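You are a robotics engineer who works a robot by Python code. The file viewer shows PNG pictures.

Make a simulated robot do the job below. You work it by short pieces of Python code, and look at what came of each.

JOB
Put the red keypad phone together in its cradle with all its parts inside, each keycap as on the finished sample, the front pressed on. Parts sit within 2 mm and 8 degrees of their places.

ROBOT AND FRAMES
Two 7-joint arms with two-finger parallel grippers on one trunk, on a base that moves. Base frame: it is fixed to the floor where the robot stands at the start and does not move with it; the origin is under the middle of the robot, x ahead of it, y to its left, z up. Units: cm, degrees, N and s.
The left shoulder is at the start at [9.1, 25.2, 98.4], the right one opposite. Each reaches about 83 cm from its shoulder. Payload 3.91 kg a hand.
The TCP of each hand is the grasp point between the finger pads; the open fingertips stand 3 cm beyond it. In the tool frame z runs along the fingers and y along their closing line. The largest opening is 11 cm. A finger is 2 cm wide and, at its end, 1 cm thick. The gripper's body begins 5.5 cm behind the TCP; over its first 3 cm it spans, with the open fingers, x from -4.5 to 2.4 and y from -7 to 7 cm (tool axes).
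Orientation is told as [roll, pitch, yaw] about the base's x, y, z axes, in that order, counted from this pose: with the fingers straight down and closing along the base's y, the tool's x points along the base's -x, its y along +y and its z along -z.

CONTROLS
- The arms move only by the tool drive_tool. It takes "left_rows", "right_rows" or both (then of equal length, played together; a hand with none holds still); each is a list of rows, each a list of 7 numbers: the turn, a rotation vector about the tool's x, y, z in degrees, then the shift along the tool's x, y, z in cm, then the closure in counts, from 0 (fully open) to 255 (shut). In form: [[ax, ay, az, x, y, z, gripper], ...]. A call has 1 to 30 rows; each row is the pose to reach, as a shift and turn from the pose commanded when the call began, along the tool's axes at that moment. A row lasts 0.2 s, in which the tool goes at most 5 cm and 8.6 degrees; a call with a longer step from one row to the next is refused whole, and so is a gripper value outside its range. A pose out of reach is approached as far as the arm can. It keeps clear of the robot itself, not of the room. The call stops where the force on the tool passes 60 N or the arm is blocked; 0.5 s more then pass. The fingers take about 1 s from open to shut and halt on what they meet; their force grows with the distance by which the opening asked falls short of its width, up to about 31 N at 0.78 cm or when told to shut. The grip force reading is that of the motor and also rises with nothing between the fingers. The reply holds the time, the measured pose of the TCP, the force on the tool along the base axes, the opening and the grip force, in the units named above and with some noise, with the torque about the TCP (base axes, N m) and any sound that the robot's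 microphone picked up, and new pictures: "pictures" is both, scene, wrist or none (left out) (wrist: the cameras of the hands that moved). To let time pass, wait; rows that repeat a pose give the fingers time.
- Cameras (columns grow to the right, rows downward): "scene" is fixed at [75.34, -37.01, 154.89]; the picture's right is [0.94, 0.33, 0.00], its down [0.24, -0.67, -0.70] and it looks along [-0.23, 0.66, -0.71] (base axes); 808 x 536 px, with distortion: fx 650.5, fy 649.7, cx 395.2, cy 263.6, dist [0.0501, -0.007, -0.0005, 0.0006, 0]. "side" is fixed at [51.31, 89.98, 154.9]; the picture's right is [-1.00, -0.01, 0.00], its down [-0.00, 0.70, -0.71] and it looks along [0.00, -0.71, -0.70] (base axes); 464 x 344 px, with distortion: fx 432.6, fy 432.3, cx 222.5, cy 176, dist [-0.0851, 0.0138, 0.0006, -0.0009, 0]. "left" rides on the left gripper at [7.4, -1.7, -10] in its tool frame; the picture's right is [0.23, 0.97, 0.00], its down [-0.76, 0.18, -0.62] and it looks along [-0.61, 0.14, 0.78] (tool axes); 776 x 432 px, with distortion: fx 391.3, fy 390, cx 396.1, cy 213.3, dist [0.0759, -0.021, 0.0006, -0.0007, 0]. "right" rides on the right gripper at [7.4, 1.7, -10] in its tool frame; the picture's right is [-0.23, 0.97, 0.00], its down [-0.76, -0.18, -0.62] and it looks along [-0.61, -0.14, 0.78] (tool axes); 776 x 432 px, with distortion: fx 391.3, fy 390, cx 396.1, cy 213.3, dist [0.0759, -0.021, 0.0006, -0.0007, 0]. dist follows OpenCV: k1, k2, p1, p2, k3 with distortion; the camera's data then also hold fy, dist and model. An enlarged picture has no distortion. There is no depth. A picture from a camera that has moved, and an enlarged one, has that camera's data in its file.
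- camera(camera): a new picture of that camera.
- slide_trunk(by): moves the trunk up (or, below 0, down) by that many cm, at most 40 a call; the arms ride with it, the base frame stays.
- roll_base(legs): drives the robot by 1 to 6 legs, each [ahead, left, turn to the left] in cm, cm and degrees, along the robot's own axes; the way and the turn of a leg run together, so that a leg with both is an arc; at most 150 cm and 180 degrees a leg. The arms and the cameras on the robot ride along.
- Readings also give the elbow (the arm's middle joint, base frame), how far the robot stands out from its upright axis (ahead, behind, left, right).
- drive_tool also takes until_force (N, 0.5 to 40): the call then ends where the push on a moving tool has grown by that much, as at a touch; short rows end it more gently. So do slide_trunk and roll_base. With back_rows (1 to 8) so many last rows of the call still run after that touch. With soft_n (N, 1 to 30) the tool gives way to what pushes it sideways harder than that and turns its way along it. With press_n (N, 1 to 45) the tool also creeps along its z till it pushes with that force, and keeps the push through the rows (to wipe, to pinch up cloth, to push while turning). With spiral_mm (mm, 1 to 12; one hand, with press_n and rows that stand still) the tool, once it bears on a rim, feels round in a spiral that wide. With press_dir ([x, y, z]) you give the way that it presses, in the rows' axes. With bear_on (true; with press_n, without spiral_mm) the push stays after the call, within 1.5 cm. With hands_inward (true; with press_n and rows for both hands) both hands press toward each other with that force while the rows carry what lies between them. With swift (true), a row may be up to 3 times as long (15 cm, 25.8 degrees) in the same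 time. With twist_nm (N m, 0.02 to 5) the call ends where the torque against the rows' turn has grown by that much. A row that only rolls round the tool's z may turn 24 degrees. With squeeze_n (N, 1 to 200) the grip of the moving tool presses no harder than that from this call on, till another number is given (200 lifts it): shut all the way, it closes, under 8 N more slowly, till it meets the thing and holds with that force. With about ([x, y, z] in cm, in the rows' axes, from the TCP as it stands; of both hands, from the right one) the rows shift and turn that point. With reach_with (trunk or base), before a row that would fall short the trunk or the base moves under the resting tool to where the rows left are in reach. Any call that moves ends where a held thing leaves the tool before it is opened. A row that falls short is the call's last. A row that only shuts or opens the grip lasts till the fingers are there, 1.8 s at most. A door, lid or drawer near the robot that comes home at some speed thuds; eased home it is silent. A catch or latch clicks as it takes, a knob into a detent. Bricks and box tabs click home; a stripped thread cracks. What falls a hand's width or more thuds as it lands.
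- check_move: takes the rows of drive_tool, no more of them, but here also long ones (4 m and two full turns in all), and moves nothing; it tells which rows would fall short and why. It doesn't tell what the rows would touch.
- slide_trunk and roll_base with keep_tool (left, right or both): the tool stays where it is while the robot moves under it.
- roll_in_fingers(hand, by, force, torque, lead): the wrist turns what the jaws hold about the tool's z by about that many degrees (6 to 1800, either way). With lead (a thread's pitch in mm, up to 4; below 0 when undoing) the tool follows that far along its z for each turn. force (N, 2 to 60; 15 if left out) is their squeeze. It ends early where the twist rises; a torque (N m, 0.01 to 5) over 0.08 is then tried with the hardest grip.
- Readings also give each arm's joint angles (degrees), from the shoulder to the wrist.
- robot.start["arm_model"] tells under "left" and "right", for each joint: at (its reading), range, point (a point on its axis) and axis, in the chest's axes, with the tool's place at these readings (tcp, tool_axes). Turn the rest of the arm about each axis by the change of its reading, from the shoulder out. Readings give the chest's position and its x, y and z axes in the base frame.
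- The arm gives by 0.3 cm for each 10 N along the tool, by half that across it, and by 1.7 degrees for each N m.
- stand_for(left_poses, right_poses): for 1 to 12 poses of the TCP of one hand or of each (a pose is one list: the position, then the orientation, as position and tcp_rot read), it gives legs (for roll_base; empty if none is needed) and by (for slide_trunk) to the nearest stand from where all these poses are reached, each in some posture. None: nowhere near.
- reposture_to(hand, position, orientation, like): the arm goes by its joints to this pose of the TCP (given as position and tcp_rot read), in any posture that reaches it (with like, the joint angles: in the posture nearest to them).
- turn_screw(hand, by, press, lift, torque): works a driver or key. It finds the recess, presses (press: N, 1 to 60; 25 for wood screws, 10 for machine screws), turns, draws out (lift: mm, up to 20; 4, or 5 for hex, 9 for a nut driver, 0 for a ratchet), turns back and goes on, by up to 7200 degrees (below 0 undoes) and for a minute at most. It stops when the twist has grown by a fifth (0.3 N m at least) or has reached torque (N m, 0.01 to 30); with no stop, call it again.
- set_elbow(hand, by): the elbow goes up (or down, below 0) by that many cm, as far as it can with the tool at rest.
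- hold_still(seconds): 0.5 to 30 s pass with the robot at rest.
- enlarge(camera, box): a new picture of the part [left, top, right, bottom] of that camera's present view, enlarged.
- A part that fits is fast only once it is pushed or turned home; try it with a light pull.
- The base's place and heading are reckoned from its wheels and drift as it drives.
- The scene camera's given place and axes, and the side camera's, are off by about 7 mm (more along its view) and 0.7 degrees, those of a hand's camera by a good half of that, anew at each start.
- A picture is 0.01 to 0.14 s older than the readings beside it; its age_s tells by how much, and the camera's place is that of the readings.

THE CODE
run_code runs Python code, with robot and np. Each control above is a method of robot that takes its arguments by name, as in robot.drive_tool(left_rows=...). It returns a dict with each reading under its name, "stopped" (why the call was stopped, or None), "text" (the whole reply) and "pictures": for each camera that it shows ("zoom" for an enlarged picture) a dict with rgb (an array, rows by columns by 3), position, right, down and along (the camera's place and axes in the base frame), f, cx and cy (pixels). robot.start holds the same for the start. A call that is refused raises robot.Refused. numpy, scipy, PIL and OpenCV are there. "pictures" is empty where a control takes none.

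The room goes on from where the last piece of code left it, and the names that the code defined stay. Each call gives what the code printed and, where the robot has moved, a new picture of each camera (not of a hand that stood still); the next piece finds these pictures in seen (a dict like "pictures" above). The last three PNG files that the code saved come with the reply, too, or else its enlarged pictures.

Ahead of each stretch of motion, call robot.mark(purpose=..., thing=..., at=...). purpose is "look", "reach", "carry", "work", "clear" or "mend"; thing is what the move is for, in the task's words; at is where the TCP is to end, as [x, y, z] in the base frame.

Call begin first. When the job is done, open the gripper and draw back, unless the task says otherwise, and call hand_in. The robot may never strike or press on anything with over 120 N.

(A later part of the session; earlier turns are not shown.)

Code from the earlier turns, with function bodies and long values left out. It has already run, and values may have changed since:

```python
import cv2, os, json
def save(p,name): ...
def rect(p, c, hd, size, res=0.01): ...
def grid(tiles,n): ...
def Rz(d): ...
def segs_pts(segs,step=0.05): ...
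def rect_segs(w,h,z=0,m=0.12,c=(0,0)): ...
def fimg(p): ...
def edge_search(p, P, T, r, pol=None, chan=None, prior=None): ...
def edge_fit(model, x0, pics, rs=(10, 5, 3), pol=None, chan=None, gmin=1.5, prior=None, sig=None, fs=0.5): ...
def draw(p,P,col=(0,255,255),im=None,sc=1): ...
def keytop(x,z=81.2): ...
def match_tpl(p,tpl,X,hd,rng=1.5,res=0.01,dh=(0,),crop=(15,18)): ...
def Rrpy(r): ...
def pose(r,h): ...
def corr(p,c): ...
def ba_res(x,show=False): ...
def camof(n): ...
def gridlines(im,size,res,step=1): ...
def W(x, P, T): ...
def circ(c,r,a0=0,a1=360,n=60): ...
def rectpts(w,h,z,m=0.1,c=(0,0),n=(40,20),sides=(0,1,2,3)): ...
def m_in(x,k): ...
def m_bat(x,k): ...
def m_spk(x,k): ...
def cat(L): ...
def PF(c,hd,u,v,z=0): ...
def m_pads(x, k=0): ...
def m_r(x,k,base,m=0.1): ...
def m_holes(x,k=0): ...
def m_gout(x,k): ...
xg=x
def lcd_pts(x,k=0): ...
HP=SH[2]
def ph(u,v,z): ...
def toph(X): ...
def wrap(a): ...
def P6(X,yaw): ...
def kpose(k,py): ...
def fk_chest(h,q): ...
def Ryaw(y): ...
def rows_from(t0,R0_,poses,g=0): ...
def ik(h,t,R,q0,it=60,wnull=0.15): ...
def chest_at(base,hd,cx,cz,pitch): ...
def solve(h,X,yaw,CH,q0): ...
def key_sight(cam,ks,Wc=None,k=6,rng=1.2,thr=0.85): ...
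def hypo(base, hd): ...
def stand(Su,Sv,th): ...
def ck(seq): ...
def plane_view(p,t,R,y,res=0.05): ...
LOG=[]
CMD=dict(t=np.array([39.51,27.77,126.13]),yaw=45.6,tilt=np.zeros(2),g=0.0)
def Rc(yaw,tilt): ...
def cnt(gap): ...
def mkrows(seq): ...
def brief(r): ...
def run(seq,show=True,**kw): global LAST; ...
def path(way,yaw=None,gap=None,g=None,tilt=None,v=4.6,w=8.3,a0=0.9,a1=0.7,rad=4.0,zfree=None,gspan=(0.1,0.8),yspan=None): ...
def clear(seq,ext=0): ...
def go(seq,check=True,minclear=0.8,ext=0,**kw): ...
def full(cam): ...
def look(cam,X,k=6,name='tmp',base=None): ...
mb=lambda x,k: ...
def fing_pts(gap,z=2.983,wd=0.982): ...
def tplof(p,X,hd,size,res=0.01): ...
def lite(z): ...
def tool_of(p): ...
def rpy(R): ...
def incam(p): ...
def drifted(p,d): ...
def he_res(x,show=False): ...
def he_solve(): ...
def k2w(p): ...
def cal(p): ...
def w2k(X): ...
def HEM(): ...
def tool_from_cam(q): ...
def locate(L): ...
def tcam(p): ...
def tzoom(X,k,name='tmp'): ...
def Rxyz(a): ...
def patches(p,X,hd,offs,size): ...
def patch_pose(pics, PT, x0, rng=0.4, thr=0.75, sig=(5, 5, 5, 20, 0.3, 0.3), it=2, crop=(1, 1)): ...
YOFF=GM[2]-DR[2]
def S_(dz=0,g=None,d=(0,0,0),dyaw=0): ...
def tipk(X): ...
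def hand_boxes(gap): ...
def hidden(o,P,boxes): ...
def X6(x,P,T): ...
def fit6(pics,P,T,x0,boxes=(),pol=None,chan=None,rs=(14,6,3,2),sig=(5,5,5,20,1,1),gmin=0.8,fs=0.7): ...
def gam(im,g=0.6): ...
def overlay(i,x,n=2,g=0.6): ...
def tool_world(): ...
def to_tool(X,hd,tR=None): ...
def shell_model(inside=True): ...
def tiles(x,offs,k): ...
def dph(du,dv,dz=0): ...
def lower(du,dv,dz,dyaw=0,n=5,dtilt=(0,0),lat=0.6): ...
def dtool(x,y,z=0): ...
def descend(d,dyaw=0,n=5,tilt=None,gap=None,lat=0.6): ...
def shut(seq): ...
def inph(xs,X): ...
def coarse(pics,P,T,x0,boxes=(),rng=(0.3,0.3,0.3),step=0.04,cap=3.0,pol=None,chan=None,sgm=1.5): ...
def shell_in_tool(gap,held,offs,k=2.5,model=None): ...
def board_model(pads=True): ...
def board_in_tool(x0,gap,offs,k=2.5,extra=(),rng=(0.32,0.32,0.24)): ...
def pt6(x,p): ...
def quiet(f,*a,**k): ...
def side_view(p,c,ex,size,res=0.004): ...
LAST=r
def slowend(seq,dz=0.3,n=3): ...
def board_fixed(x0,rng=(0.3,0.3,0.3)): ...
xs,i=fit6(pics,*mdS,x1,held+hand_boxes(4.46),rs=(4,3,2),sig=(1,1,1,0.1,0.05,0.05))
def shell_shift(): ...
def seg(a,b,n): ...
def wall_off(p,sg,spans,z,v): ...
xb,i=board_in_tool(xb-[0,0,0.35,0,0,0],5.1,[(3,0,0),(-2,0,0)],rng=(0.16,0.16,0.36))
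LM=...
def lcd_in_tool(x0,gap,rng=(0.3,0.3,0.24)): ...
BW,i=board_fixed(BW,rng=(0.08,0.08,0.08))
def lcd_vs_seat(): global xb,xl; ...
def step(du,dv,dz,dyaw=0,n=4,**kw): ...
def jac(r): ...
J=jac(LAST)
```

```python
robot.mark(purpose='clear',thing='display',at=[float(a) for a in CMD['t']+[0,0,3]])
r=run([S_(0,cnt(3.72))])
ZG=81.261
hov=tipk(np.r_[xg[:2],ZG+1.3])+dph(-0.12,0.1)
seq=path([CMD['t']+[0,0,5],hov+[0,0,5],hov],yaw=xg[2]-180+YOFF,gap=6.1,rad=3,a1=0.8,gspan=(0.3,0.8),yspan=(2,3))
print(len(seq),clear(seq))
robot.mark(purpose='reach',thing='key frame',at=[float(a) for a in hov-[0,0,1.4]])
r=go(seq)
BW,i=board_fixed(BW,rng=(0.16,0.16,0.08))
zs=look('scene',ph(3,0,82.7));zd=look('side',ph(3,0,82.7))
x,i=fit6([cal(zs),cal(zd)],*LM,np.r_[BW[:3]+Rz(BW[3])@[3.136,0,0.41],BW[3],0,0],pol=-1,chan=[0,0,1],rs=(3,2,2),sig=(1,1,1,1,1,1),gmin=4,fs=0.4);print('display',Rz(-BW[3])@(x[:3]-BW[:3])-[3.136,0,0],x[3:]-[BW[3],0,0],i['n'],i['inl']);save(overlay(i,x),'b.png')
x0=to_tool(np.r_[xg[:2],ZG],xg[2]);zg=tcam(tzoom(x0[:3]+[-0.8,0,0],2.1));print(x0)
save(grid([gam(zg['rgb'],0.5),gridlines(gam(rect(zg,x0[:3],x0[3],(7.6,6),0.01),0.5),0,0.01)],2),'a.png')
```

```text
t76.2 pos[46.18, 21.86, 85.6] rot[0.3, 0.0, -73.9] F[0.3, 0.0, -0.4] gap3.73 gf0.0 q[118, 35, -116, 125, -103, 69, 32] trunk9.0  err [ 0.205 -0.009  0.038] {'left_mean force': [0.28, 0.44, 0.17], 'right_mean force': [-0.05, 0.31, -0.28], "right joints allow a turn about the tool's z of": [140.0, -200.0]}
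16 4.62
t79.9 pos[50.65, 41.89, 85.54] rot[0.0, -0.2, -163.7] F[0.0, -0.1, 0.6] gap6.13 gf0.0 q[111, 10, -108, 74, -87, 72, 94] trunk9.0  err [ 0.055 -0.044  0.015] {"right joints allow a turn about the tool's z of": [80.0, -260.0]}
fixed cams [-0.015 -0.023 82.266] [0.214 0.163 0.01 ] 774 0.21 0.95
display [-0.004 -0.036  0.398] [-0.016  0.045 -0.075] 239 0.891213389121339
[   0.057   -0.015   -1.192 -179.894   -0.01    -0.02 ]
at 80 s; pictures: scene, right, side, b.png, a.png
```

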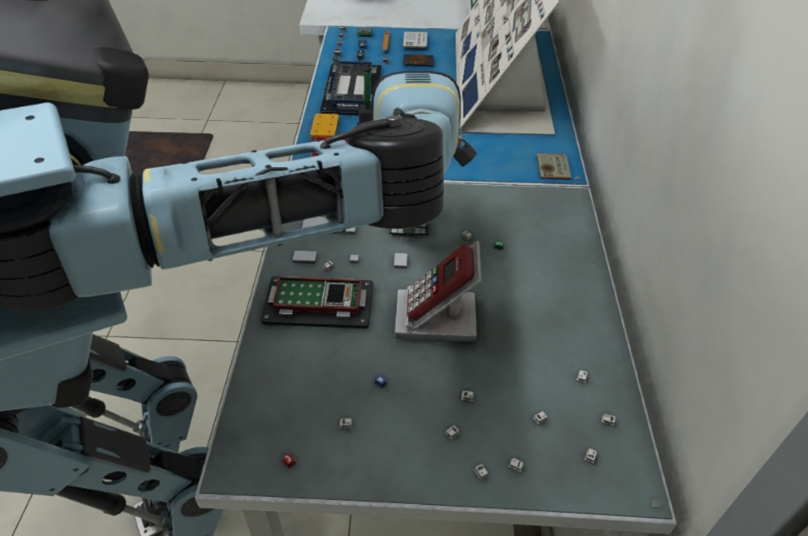

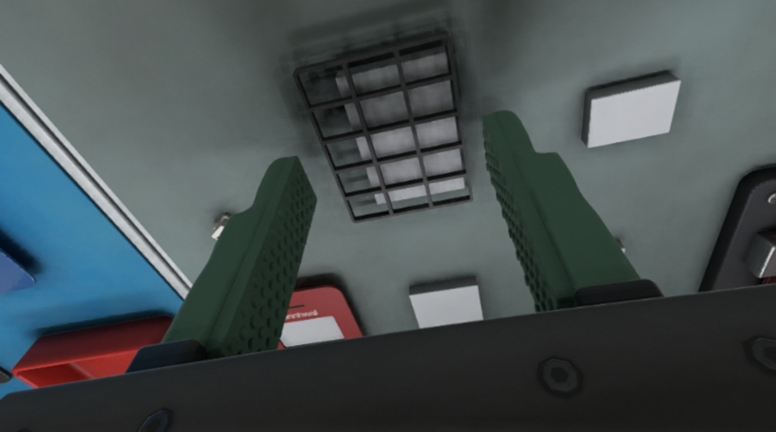

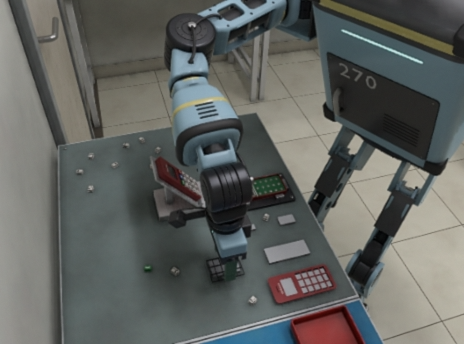

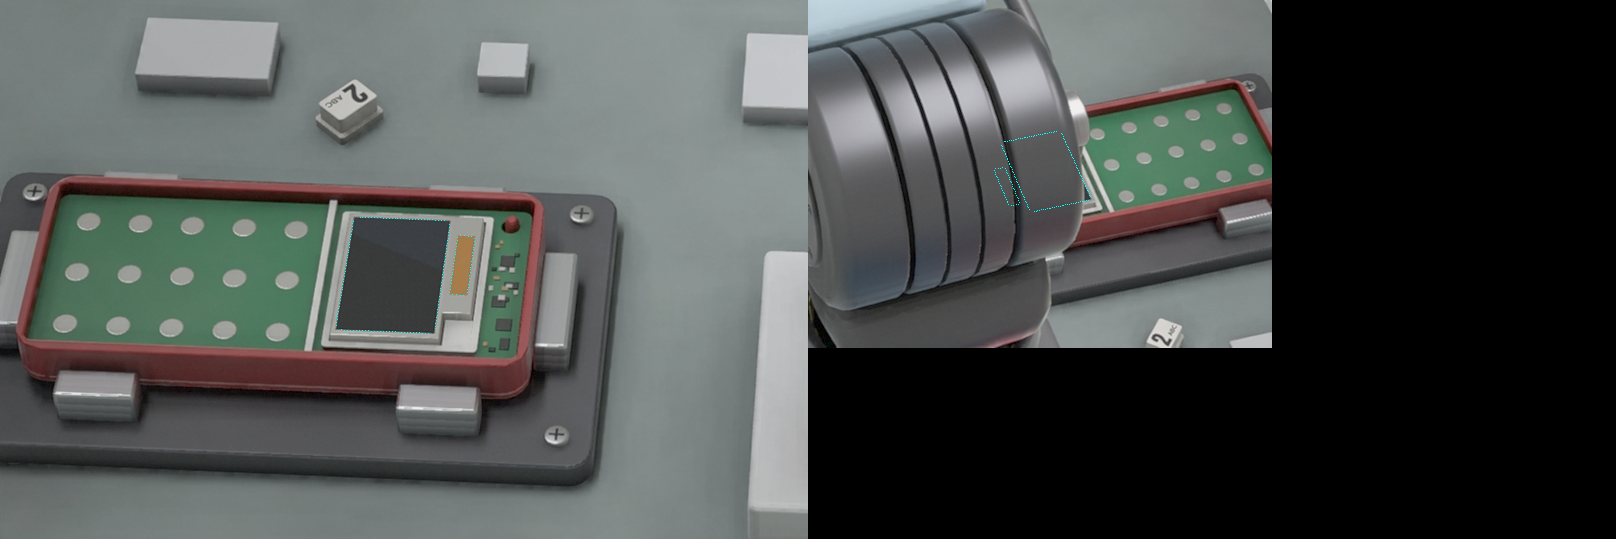

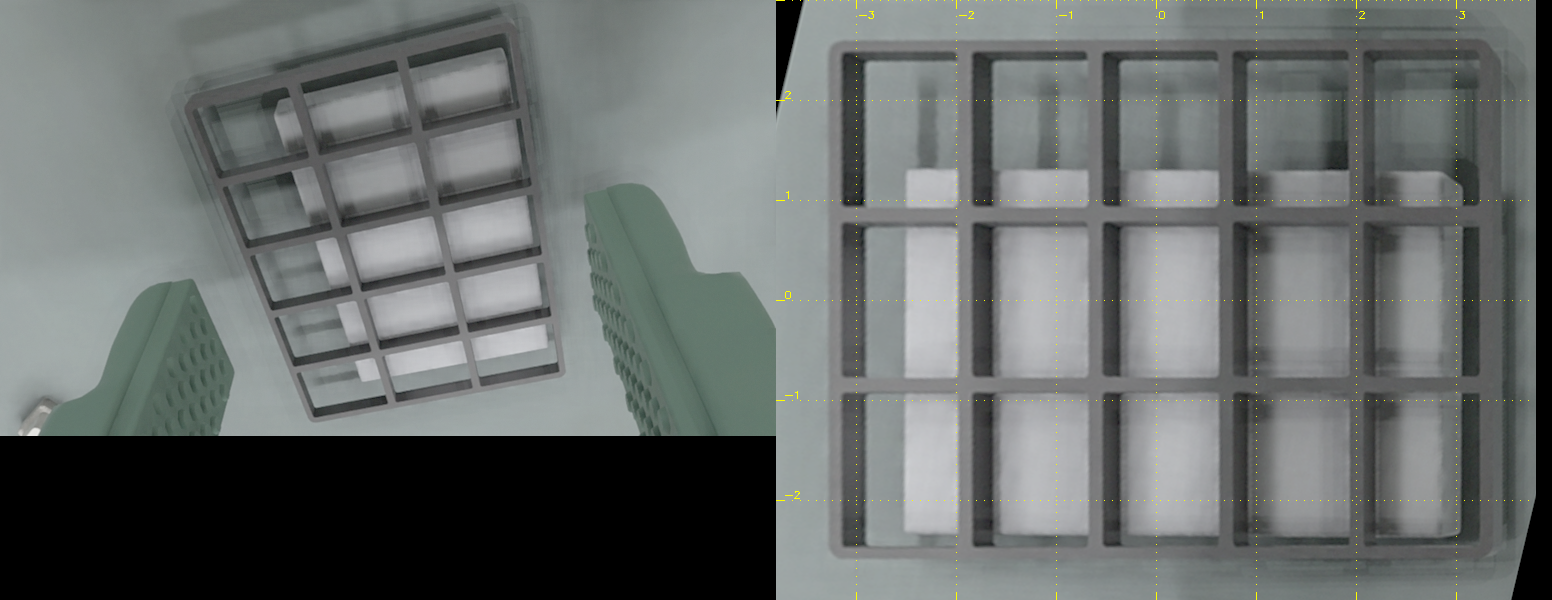

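```python
GD=dict(pu=1.313,pv=1.71,cu=1.18,cv=1.58,h=0.324)
def grid_model(camg,cells=None,G=None,both=False):
    G=G or GD;L=[]
    for a in range(-2,3):
        for b in(-1,0,1):
            if cells is not None and (a,b) not in cells: continue
            c=np.array([a*G['pu'],b*G['pv']])
            for sd,nrm in enumerate([(0,-1),(1,0),(0,1),(-1,0)]):
                facing=np.dot(camg[:2]-c-np.array(nrm)*[G['cu']/2,G['cv']/2],nrm)<0
                L.append(rectpts(G['cu'],G['cv'],-G['h'] if facing else 0,0.33,c=c,n=(4,6),sides=(sd,)))
    return cat(L)
def cam_in(x,p): return Rxyz([x[4],x[5],x[3]]).T@(np.asarray(p['position'])-x[:3])
def grid_in_tool(x0,gap,cells=None,extra=(),rng=(0.3,0.3,0.24),k=3.0,offs=((1.5,0,0),(-1.5,0,0)),show=True,sig=(1,1,1,2,1,1)):
    pics=tiles(x0,offs,k);Pg,Tg=grid_model(cam_in(x0,pics[0]),cells);bx=hand_boxes(gap)+list(extra)
    x1=coarse(pics,Pg,Tg,x0,bx,rng=rng,pol=1,chan=[-0.3,1,0.3],cap=2);x,i=fit6(pics,Pg,Tg,x1,bx,pol=1,chan=[-0.3,1,0.3],rs=(4,3,2),sig=sig)
    if show:print('grid',x,i['n'],round(i['med'],2),round(i['inl'],2))
    return x,i
xq,i=grid_in_tool(x0,6.1)
pics=i['pics'];cg=cam_in(xq,pics[0])
def mg(x,k):
    return X6(x[:6],*grid_model(cg,None,dict(pu=1.313,pv=1.71,cu=x[6],cv=x[7],h=x[8])))
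x,ii=edge_fit(mg,np.r_[xq,1.18,1.58,0.324],pics,rs=(3,2),pol=1,sig=(1,1,1,2,1,1,1,1,0.003));print(x,ii['med'],ii['inl'])
GD.update(cu=x[6],cv=x[7]);xq,i=grid_in_tool(xq,6.1)
save(overlay(i,xq,2,0.5),'a.png')
```

```text
grid [   0.029   -0.025   -1.222 -179.774   -0.137   -0.4  ] 405 0.4 0.83
[   0.037   -0.027   -1.241 -179.821    0.186   -0.127    1.164    1.568    0.324] 0.11734541120269913 0.9201995012468828
grid [   0.035   -0.025   -1.238 -179.831    0.19    -0.164] 400 0.12 0.92
at 80 s; pictures: a.png
```

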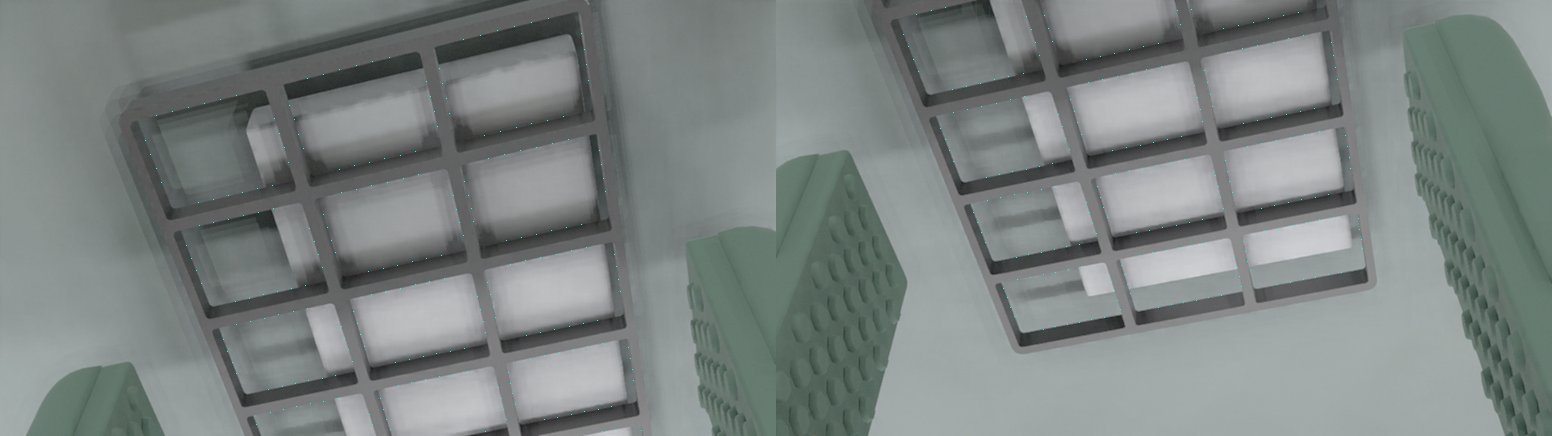

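```python
def drop(d,dyaw=0,gap=None,fr=(0.2,0.6,1.0),fl=(0.8,1,1)):
    g1=CMD['g'] if gap is None else cnt(gap)
    return [(CMD['t']+np.array(d)*[l,l,f],CMD['yaw']+dyaw*l,CMD['tilt'].copy(),CMD['g']+(g1-CMD['g'])*f) for f,l in zip(fr,fl)]
seq=drop(dtool(xq[0],xq[1],xq[2]-0.11),wrap(xq[3]+180),5.8)
robot.mark(purpose='reach',thing='key frame',at=[float(a) for a in seq[-1][0]])
r=run(shut(seq),squeeze_n=10)
xq,i=grid_in_tool(np.array([0,0,0.11,-180,0,0]),5.17);save(overlay(i,xq,2,0.5),'a.png')
```

```text
t81.7 pos[50.76, 42.14, 84.26] rot[0.1, -0.2, -163.6] F[0.2, 0.3, 1.3] gap5.17 gf7.5 q[112, 9, -110, 73, -86, 70, 93] trunk9.0  err [0.205 0.191 0.083] {'left_mean force': [-0.09, 0.03, 0.12], 'right_mean force': [-0.08, -0.16, -0.04], "right joints allow a turn about the tool's z of": [80.0, -260.0]}
grid [   0.086   -0.017    0.16  -179.833   -0.034    0.208] 357 0.2 0.82
at 82 s; pictures: scene, right, side, a.png
```

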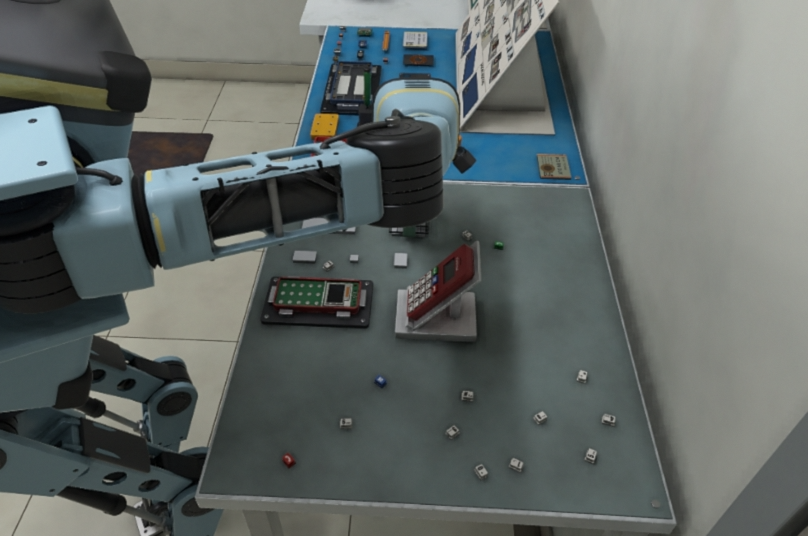

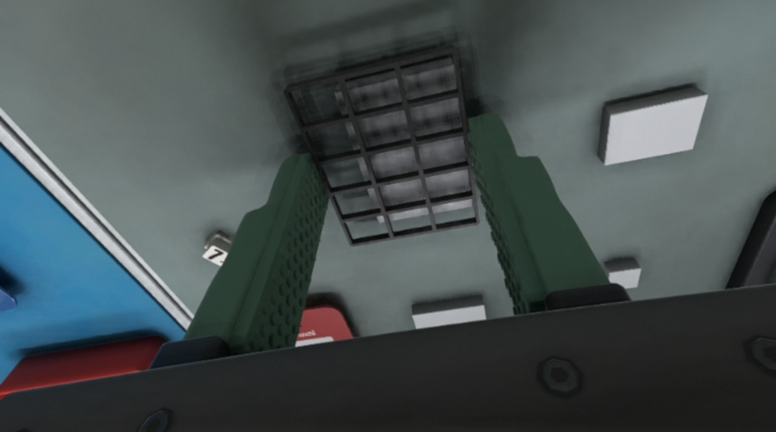

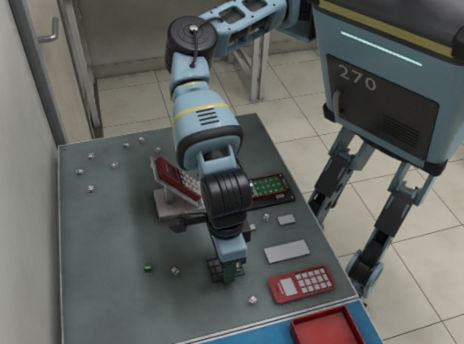

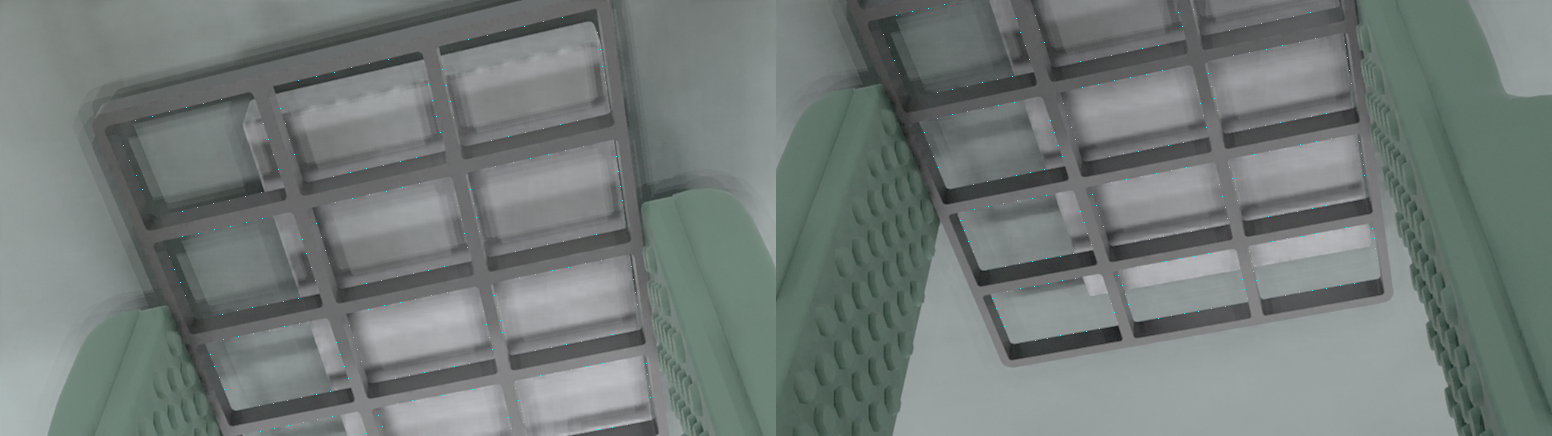

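```python
hov=tipk(ph(-2.56+0.086-0.12,0.07,83.3))
seq=path([CMD['t']+[0,0,4.5],hov+[0,0,3],hov],yaw=HP-180+YOFF-0.17+0.05,rad=3,a1=0.4,v=3.8,yspan=(2,2))
print(len(seq),clear(seq,2.4))
robot.mark(purpose='carry',thing='key frame',at=[float(a) for a in hov-[0,0,0.57]])
r=go(seq,ext=2.4)
def grid_meas():
    global xq,xb,xs
    xq,i=grid_in_tool(xq,5.17,rng=(0.08,0.08,0.08));io_=overlay(i,xq,2,0.5)
    ribs=[((xq[0]+a*1.313-0.08,-2.65,xq[2]-0.33),(xq[0]+a*1.313+0.08,2.65,xq[2])) for a in np.arange(-2.5,2.6)]+[((xq[0]-3.36,xq[1]+b*1.71-0.08,xq[2]-0.33),(xq[0]+3.36,xq[1]+b*1.71+0.08,xq[2])) for b in np.arange(-1.5,1.6)]
    xb,i=board_in_tool(to_tool(BW[:3],BW[3]),5.17,[(0,0,0),(-3.5,0,0)],k=2.6,extra=ribs+[((-8,-3,-9),(-3.75,3,0))]*0)
    Rb=Rxyz([xb[4],xb[5],xb[3]]);d=Rb.T@(xq[:3]-xb[:3]);print('grid rel board',d,wrap(xq[3]-xb[3]),'-> phone',toph(BW[:3]+Rz(BW[3])@d),wrap(xq[3]-xb[3])+BW[3]-HP)
    save(grid([io_,overlay(i,xb,2,0.5)],1),'a.png')
    zs=look('scene',ph(-2.5,0,83));zd=look('side',ph(-2.5,0,83));save(grid([gam(zs['rgb']),gam(cv2.resize(zd['rgb'],None,fx=1.5,fy=1.5))],2),'b.png')
    return d
d=grid_meas();print(shell_shift())
```

```text
14 6.55
t84.8 pos[40.76, 20.5, 86.15] rot[-0.2, 0.0, -164.1] F[0.5, -0.1, -1.0] gap5.17 gf7.8 q[118, 29, -117, 132, -105, 69, 135] trunk9.0  err [ 0.136  0.056 -0.115] {"right joints allow a turn about the tool's z of": [40.0, -310.0]}
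grid [   0.16     0.035    0.057 -179.861   -0.041   -0.42 ] 273 0.53 0.58
board [  -2.397    0.021   -0.926 -179.653   -0.275    0.303] 303 0.31 0.85 start [  -2.536    0.011   -0.927 -179.714   -0.071    0.096]
grid rel board [-2.562 -0.003  0.969] -0.20853869662775537 -> phone [-2.577 -0.035 83.235] 0.005660385553007075
[[ 0.051 -0.084  0.794]
 [ 0.019  0.011  0.977]
 [ 0.018  0.018  0.988]
 [ 0.009 -0.013  0.863]]
at 85 s; pictures: scene, right, side, a.png, b.png
```

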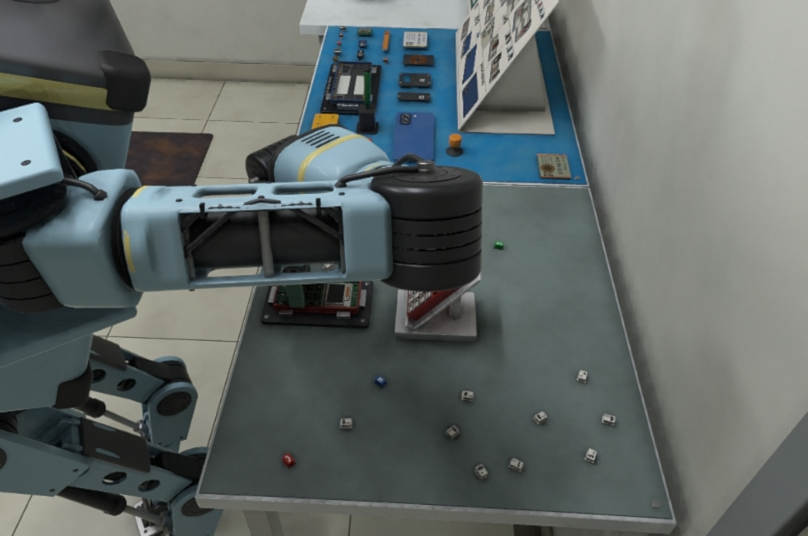

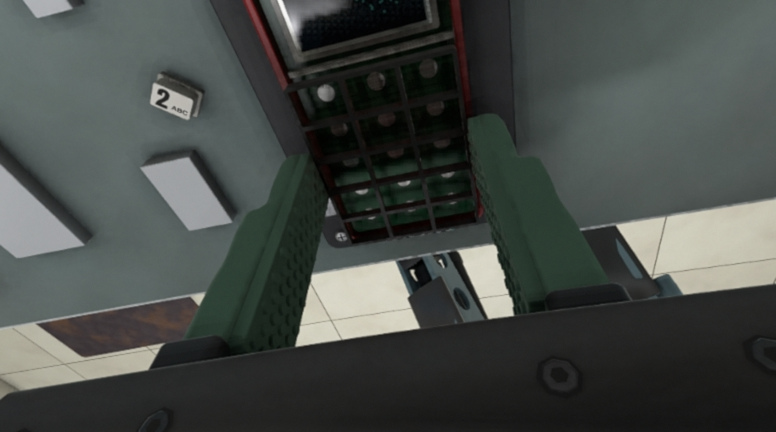

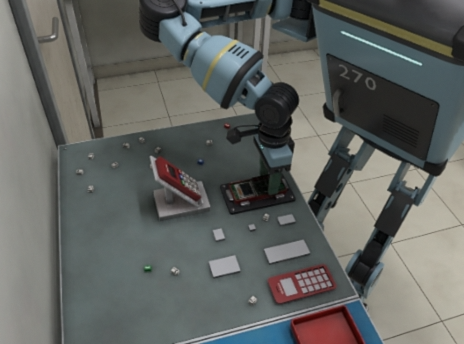

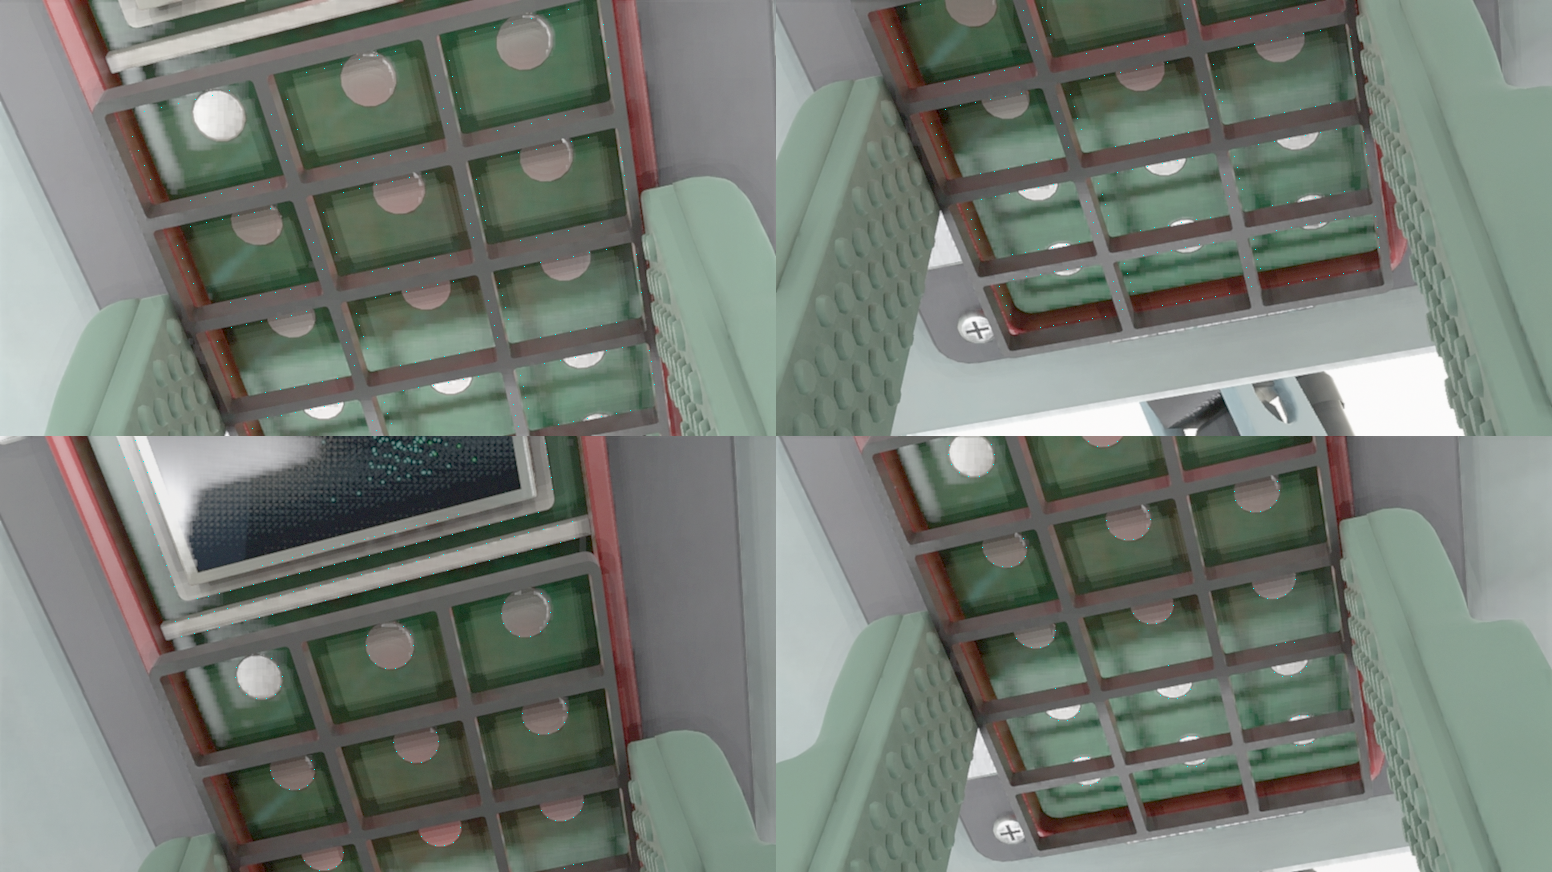

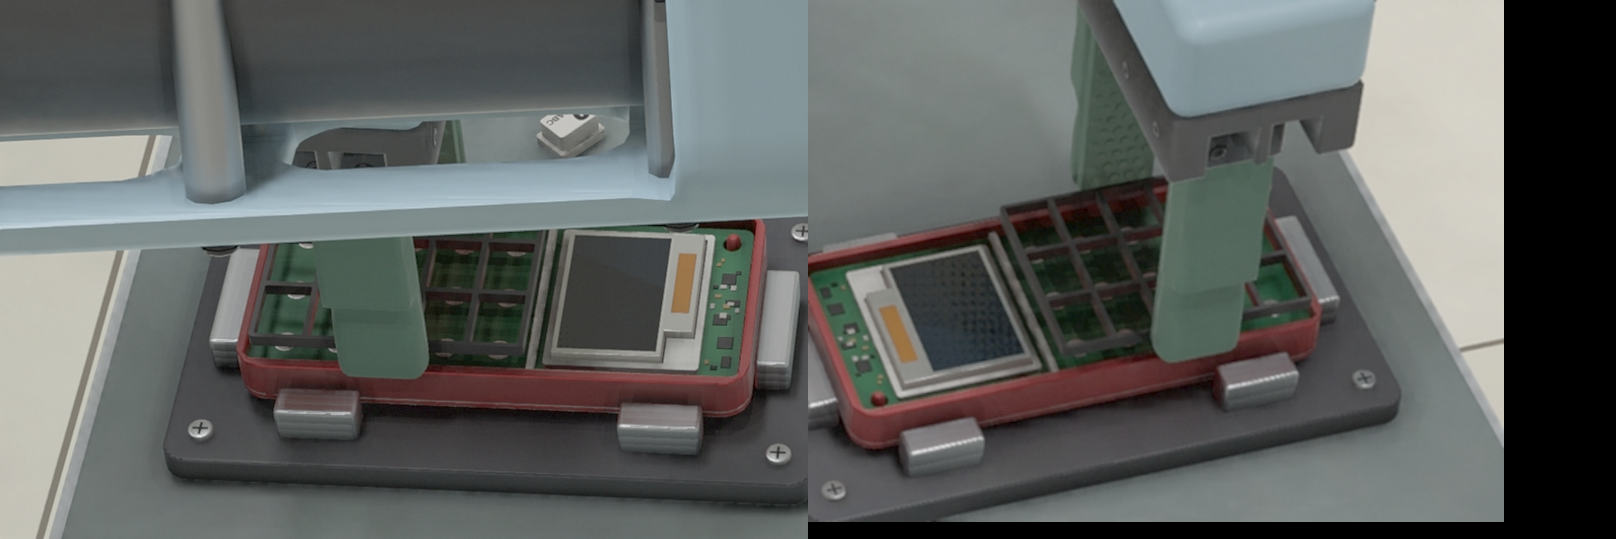

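```python
GCH=[-1,1.5,-0.5]
def grid_in_tool(x0,gap,cells=None,extra=(),rng=(0.3,0.3,0.24),k=3.0,offs=((1.5,0,0),(-1.5,0,0)),show=True,sig=(1,1,1,2,1,1)):
    pics=tiles(x0,offs,k);Pg,Tg=grid_model(cam_in(x0,pics[0]),cells);bx=hand_boxes(gap)+list(extra)
    x1=coarse(pics,Pg,Tg,x0,bx,rng=rng,pol=1,chan=GCH,cap=1.5);x,i=fit6(pics,Pg,Tg,x1,bx,pol=1,chan=GCH,rs=(4,3,2),sig=sig,gmin=1.0)
    if show:print('grid',x,i['n'],i['N'],round(i['med'],2),round(i['inl'],2))
    return x,i
XQ0=np.array([0.086,-0.017,0.16,-179.833,-0.034,0.208]);xq=XQ0.copy()
d=grid_meas()
```

```text
grid [   0.069   -0.008    0.185 -179.8     -0.218    0.128] 357 433 0.37 0.77
board [  -2.397    0.022   -0.926 -179.653   -0.252    0.29 ] 308 0.32 0.84 start [  -2.536    0.011   -0.927 -179.714   -0.071    0.096]
grid rel board [-2.471  0.039  1.099] -0.14675620286865865 -> phone [-2.486  0.008 83.365] 0.0674428793121038
at 85 s; pictures: a.png, b.png
```

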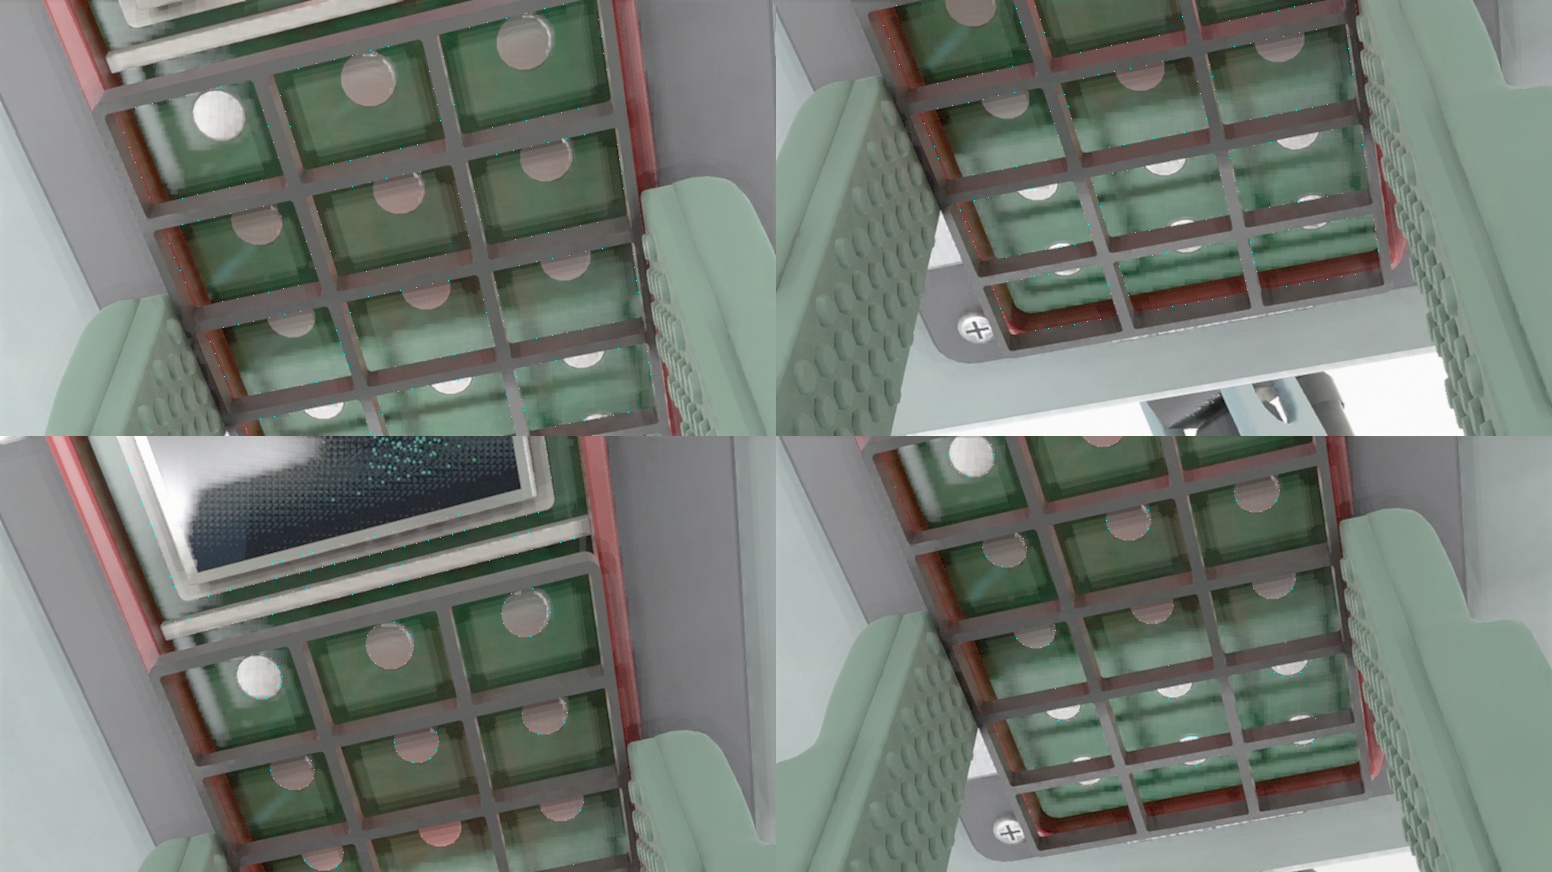

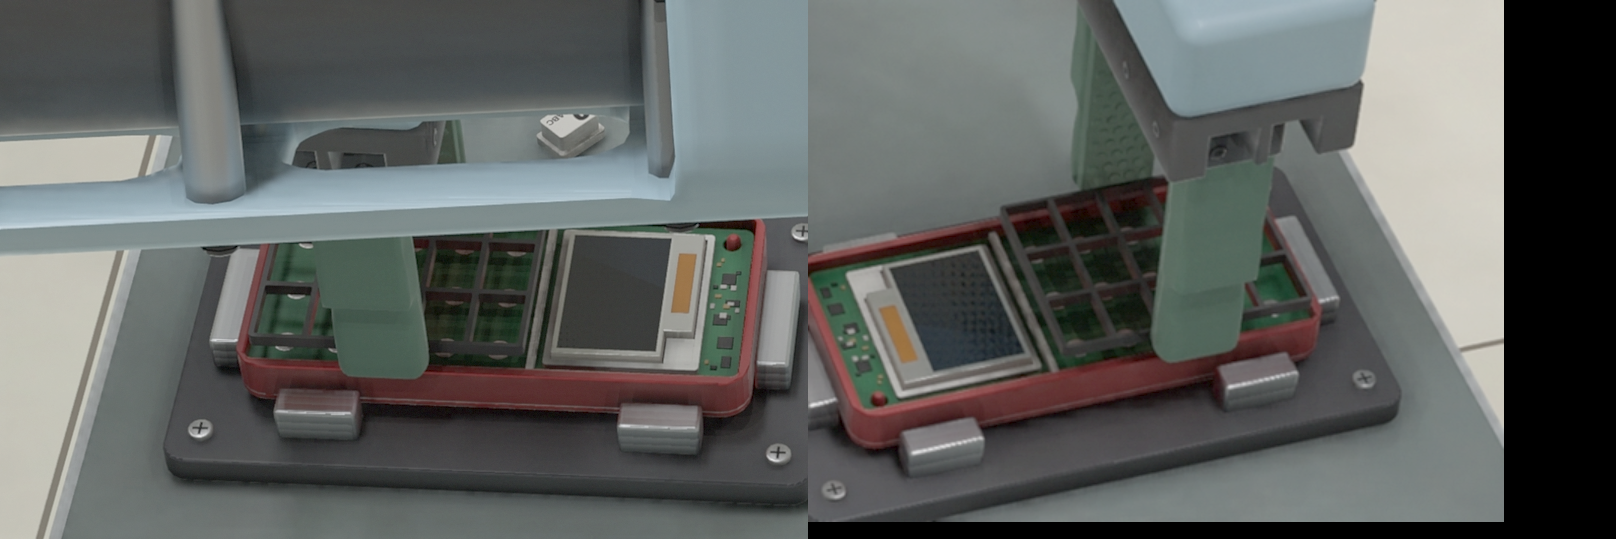

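```python
XQ0=(XQ0+xq)/2
def grid_meas2():
    global xb
    ribs=[((XQ0[0]+a*1.313-0.08,-2.65,XQ0[2]-0.33),(XQ0[0]+a*1.313+0.08,2.65,XQ0[2])) for a in np.arange(-2.5,2.6)]+[((XQ0[0]-3.36,XQ0[1]+b*1.71-0.08,XQ0[2]-0.33),(XQ0[0]+3.36,XQ0[1]+b*1.71+0.08,XQ0[2])) for b in np.arange(-1.5,1.6)]
    xb,i=board_in_tool(to_tool(BW[:3],BW[3]),5.17,[(0,0,0),(-3.5,0,0)],k=2.6,extra=ribs)
    Rb=Rxyz([xb[4],xb[5],xb[3]]);d=Rb.T@(XQ0[:3]-xb[:3]);print('grid rel board',d,wrap(XQ0[3]-xb[3]),'-> phone',toph(BW[:3]+Rz(BW[3])@d),wrap(XQ0[3]-xb[3])+BW[3]-HP)
    save(overlay(i,xb,2,0.5),'a.png');return d
r=step(-0.06,-0.01,-0.27,0.03,n=3);d=grid_meas2()
```

```text
t85.8 pos[40.65, 20.4, 85.97] rot[-0.3, 0.1, -164.1] F[-0.3, 0.5, 1.1] gap5.17 gf7.6 q[117, 29, -117, 132, -106, 69, 135] trunk9.0  err [ 0.081 -0.018 -0.025] {"right joints allow a turn about the tool's z of": [40.0, -310.0]}
board [  -2.514    0.049   -0.632 -179.691   -0.404    0.186] 295 0.4 0.86 start [  -2.526    0.09    -0.631 -179.593   -0.163    0.2  ]
grid rel board [-2.594  0.07   0.796] -0.12517574452388658 -> phone [-2.609  0.037 83.062] 0.08902333765687587
at 86 s; pictures: scene, side, a.png
```

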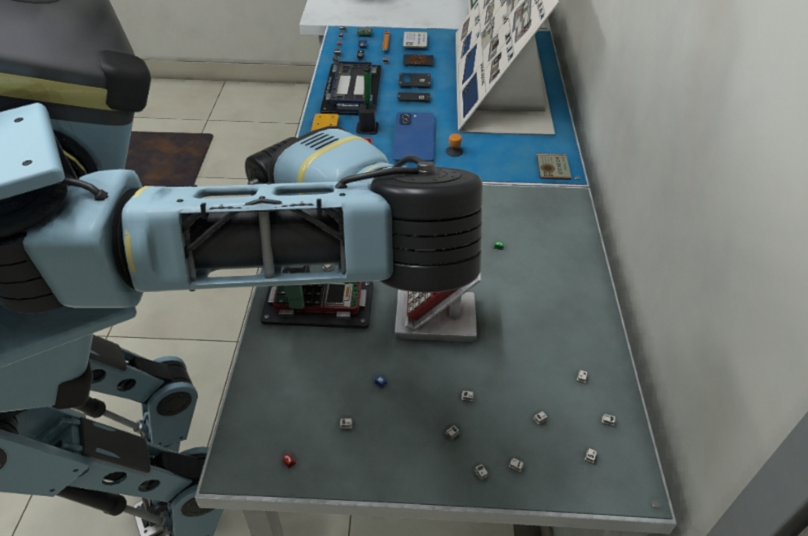

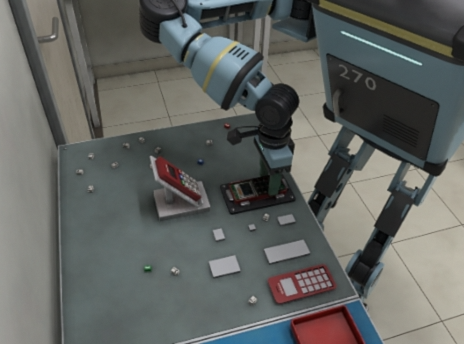

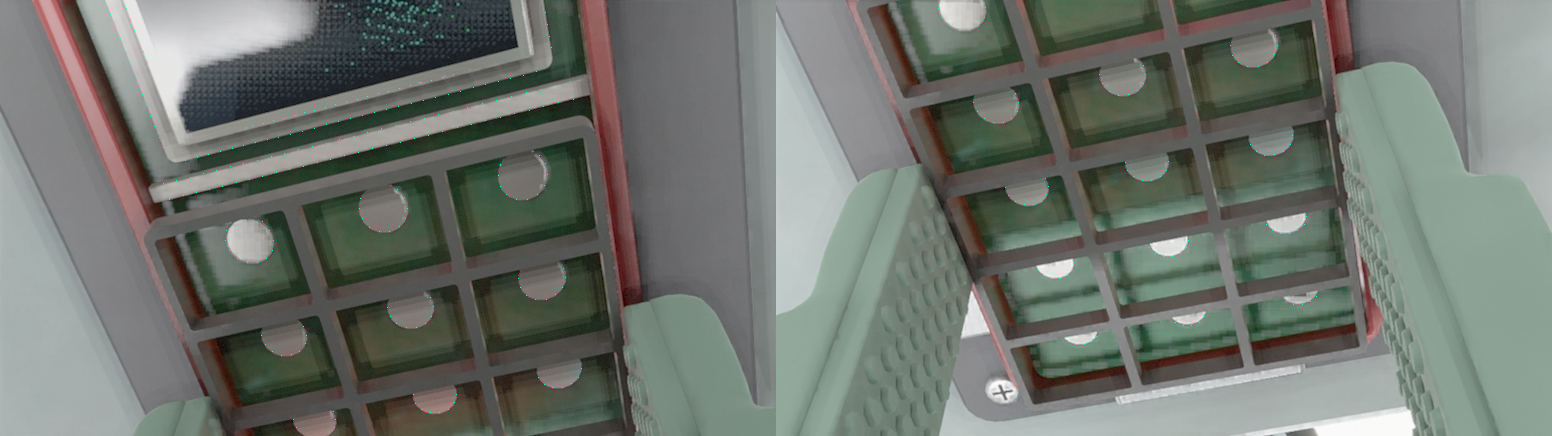

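```python
r=step(0.02,-0.02,-0.17,0,n=3);d=grid_meas2()
zs=look('scene',ph(-2.5,0,83));zd=look('side',ph(-2.5,0,83));save(grid([gam(zs['rgb']),gam(cv2.resize(zd['rgb'],None,fx=1.5,fy=1.5))],2),'b.png')
```

```text
t86.5 pos[40.55, 20.39, 85.73] rot[-0.3, 0.0, -164.1] F[0.0, -0.2, 0.3] gap5.17 gf7.6 q[117, 29, -117, 132, -106, 69, 135] trunk9.0  err [-0.044 -0.014 -0.095] {"right joints allow a turn about the tool's z of": [40.0, -310.0]}
board [  -2.435    0.072   -0.544 -179.761   -0.325    0.095] 361 0.4 0.89 start [  -2.49     0.152   -0.575 -179.673   -0.163    0.149]
grid rel board [-2.514  0.091  0.713] -0.05599657687503168 -> phone [-2.529  0.059 82.979] 0.15820250530573077
at 87 s; pictures: scene, side, a.png, b.png
```

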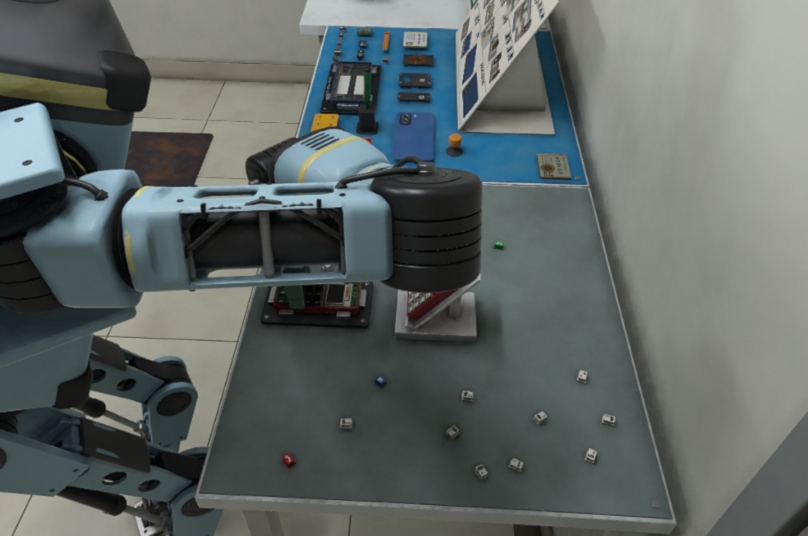

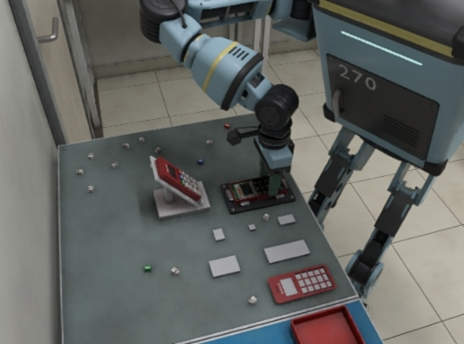

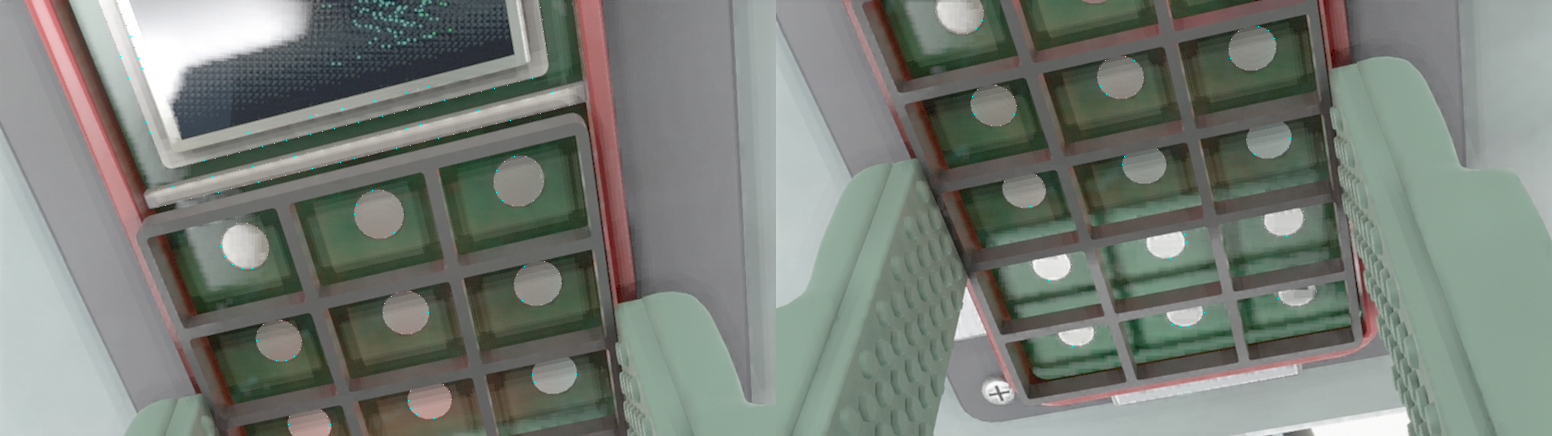

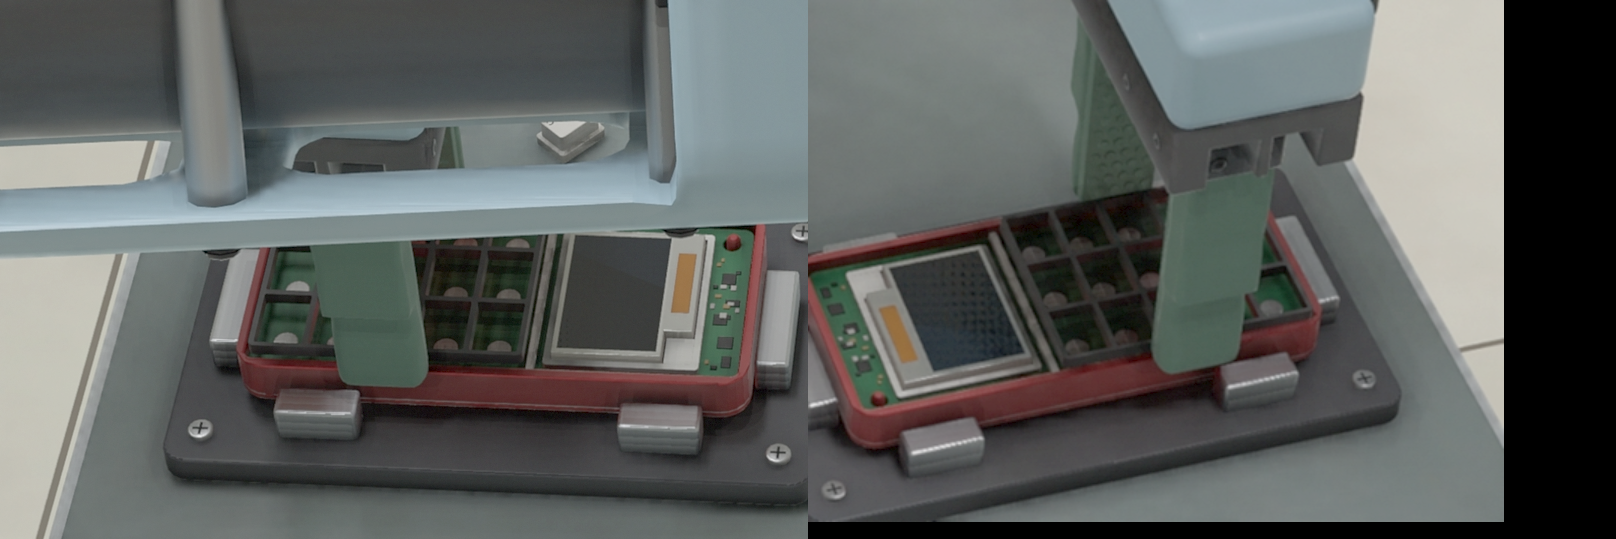

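```python
r=run([S_(0,d=dph(-0.015,-0.04)),S_(-0.03,d=dph(-0.015,-0.045)),S_(-0.06,d=dph(-0.015,-0.045))]);d=grid_meas2()
```

```text
t87.4 pos[40.67, 20.32, 85.65] rot[-0.3, 0.0, -164.1] F[0.3, 0.6, 1.3] gap5.17 gf7.8 q[117, 29, -117, 132, -106, 69, 135] trunk9.0  err [ 0.078 -0.036 -0.115] {"right joints allow a turn about the tool's z of": [40.0, -310.0]}
board [  -2.518   -0.027   -0.458 -179.735   -0.291    0.015] 331 0.42 0.92 start [  -2.588   -0.097   -0.471 -179.588   -0.096    0.185]
grid rel board [-2.596 -0.005  0.629] -0.08169507446950774 -> phone [-2.611 -0.038 82.895] 0.1325040077112547
at 87 s; pictures: scene, side, a.png
```

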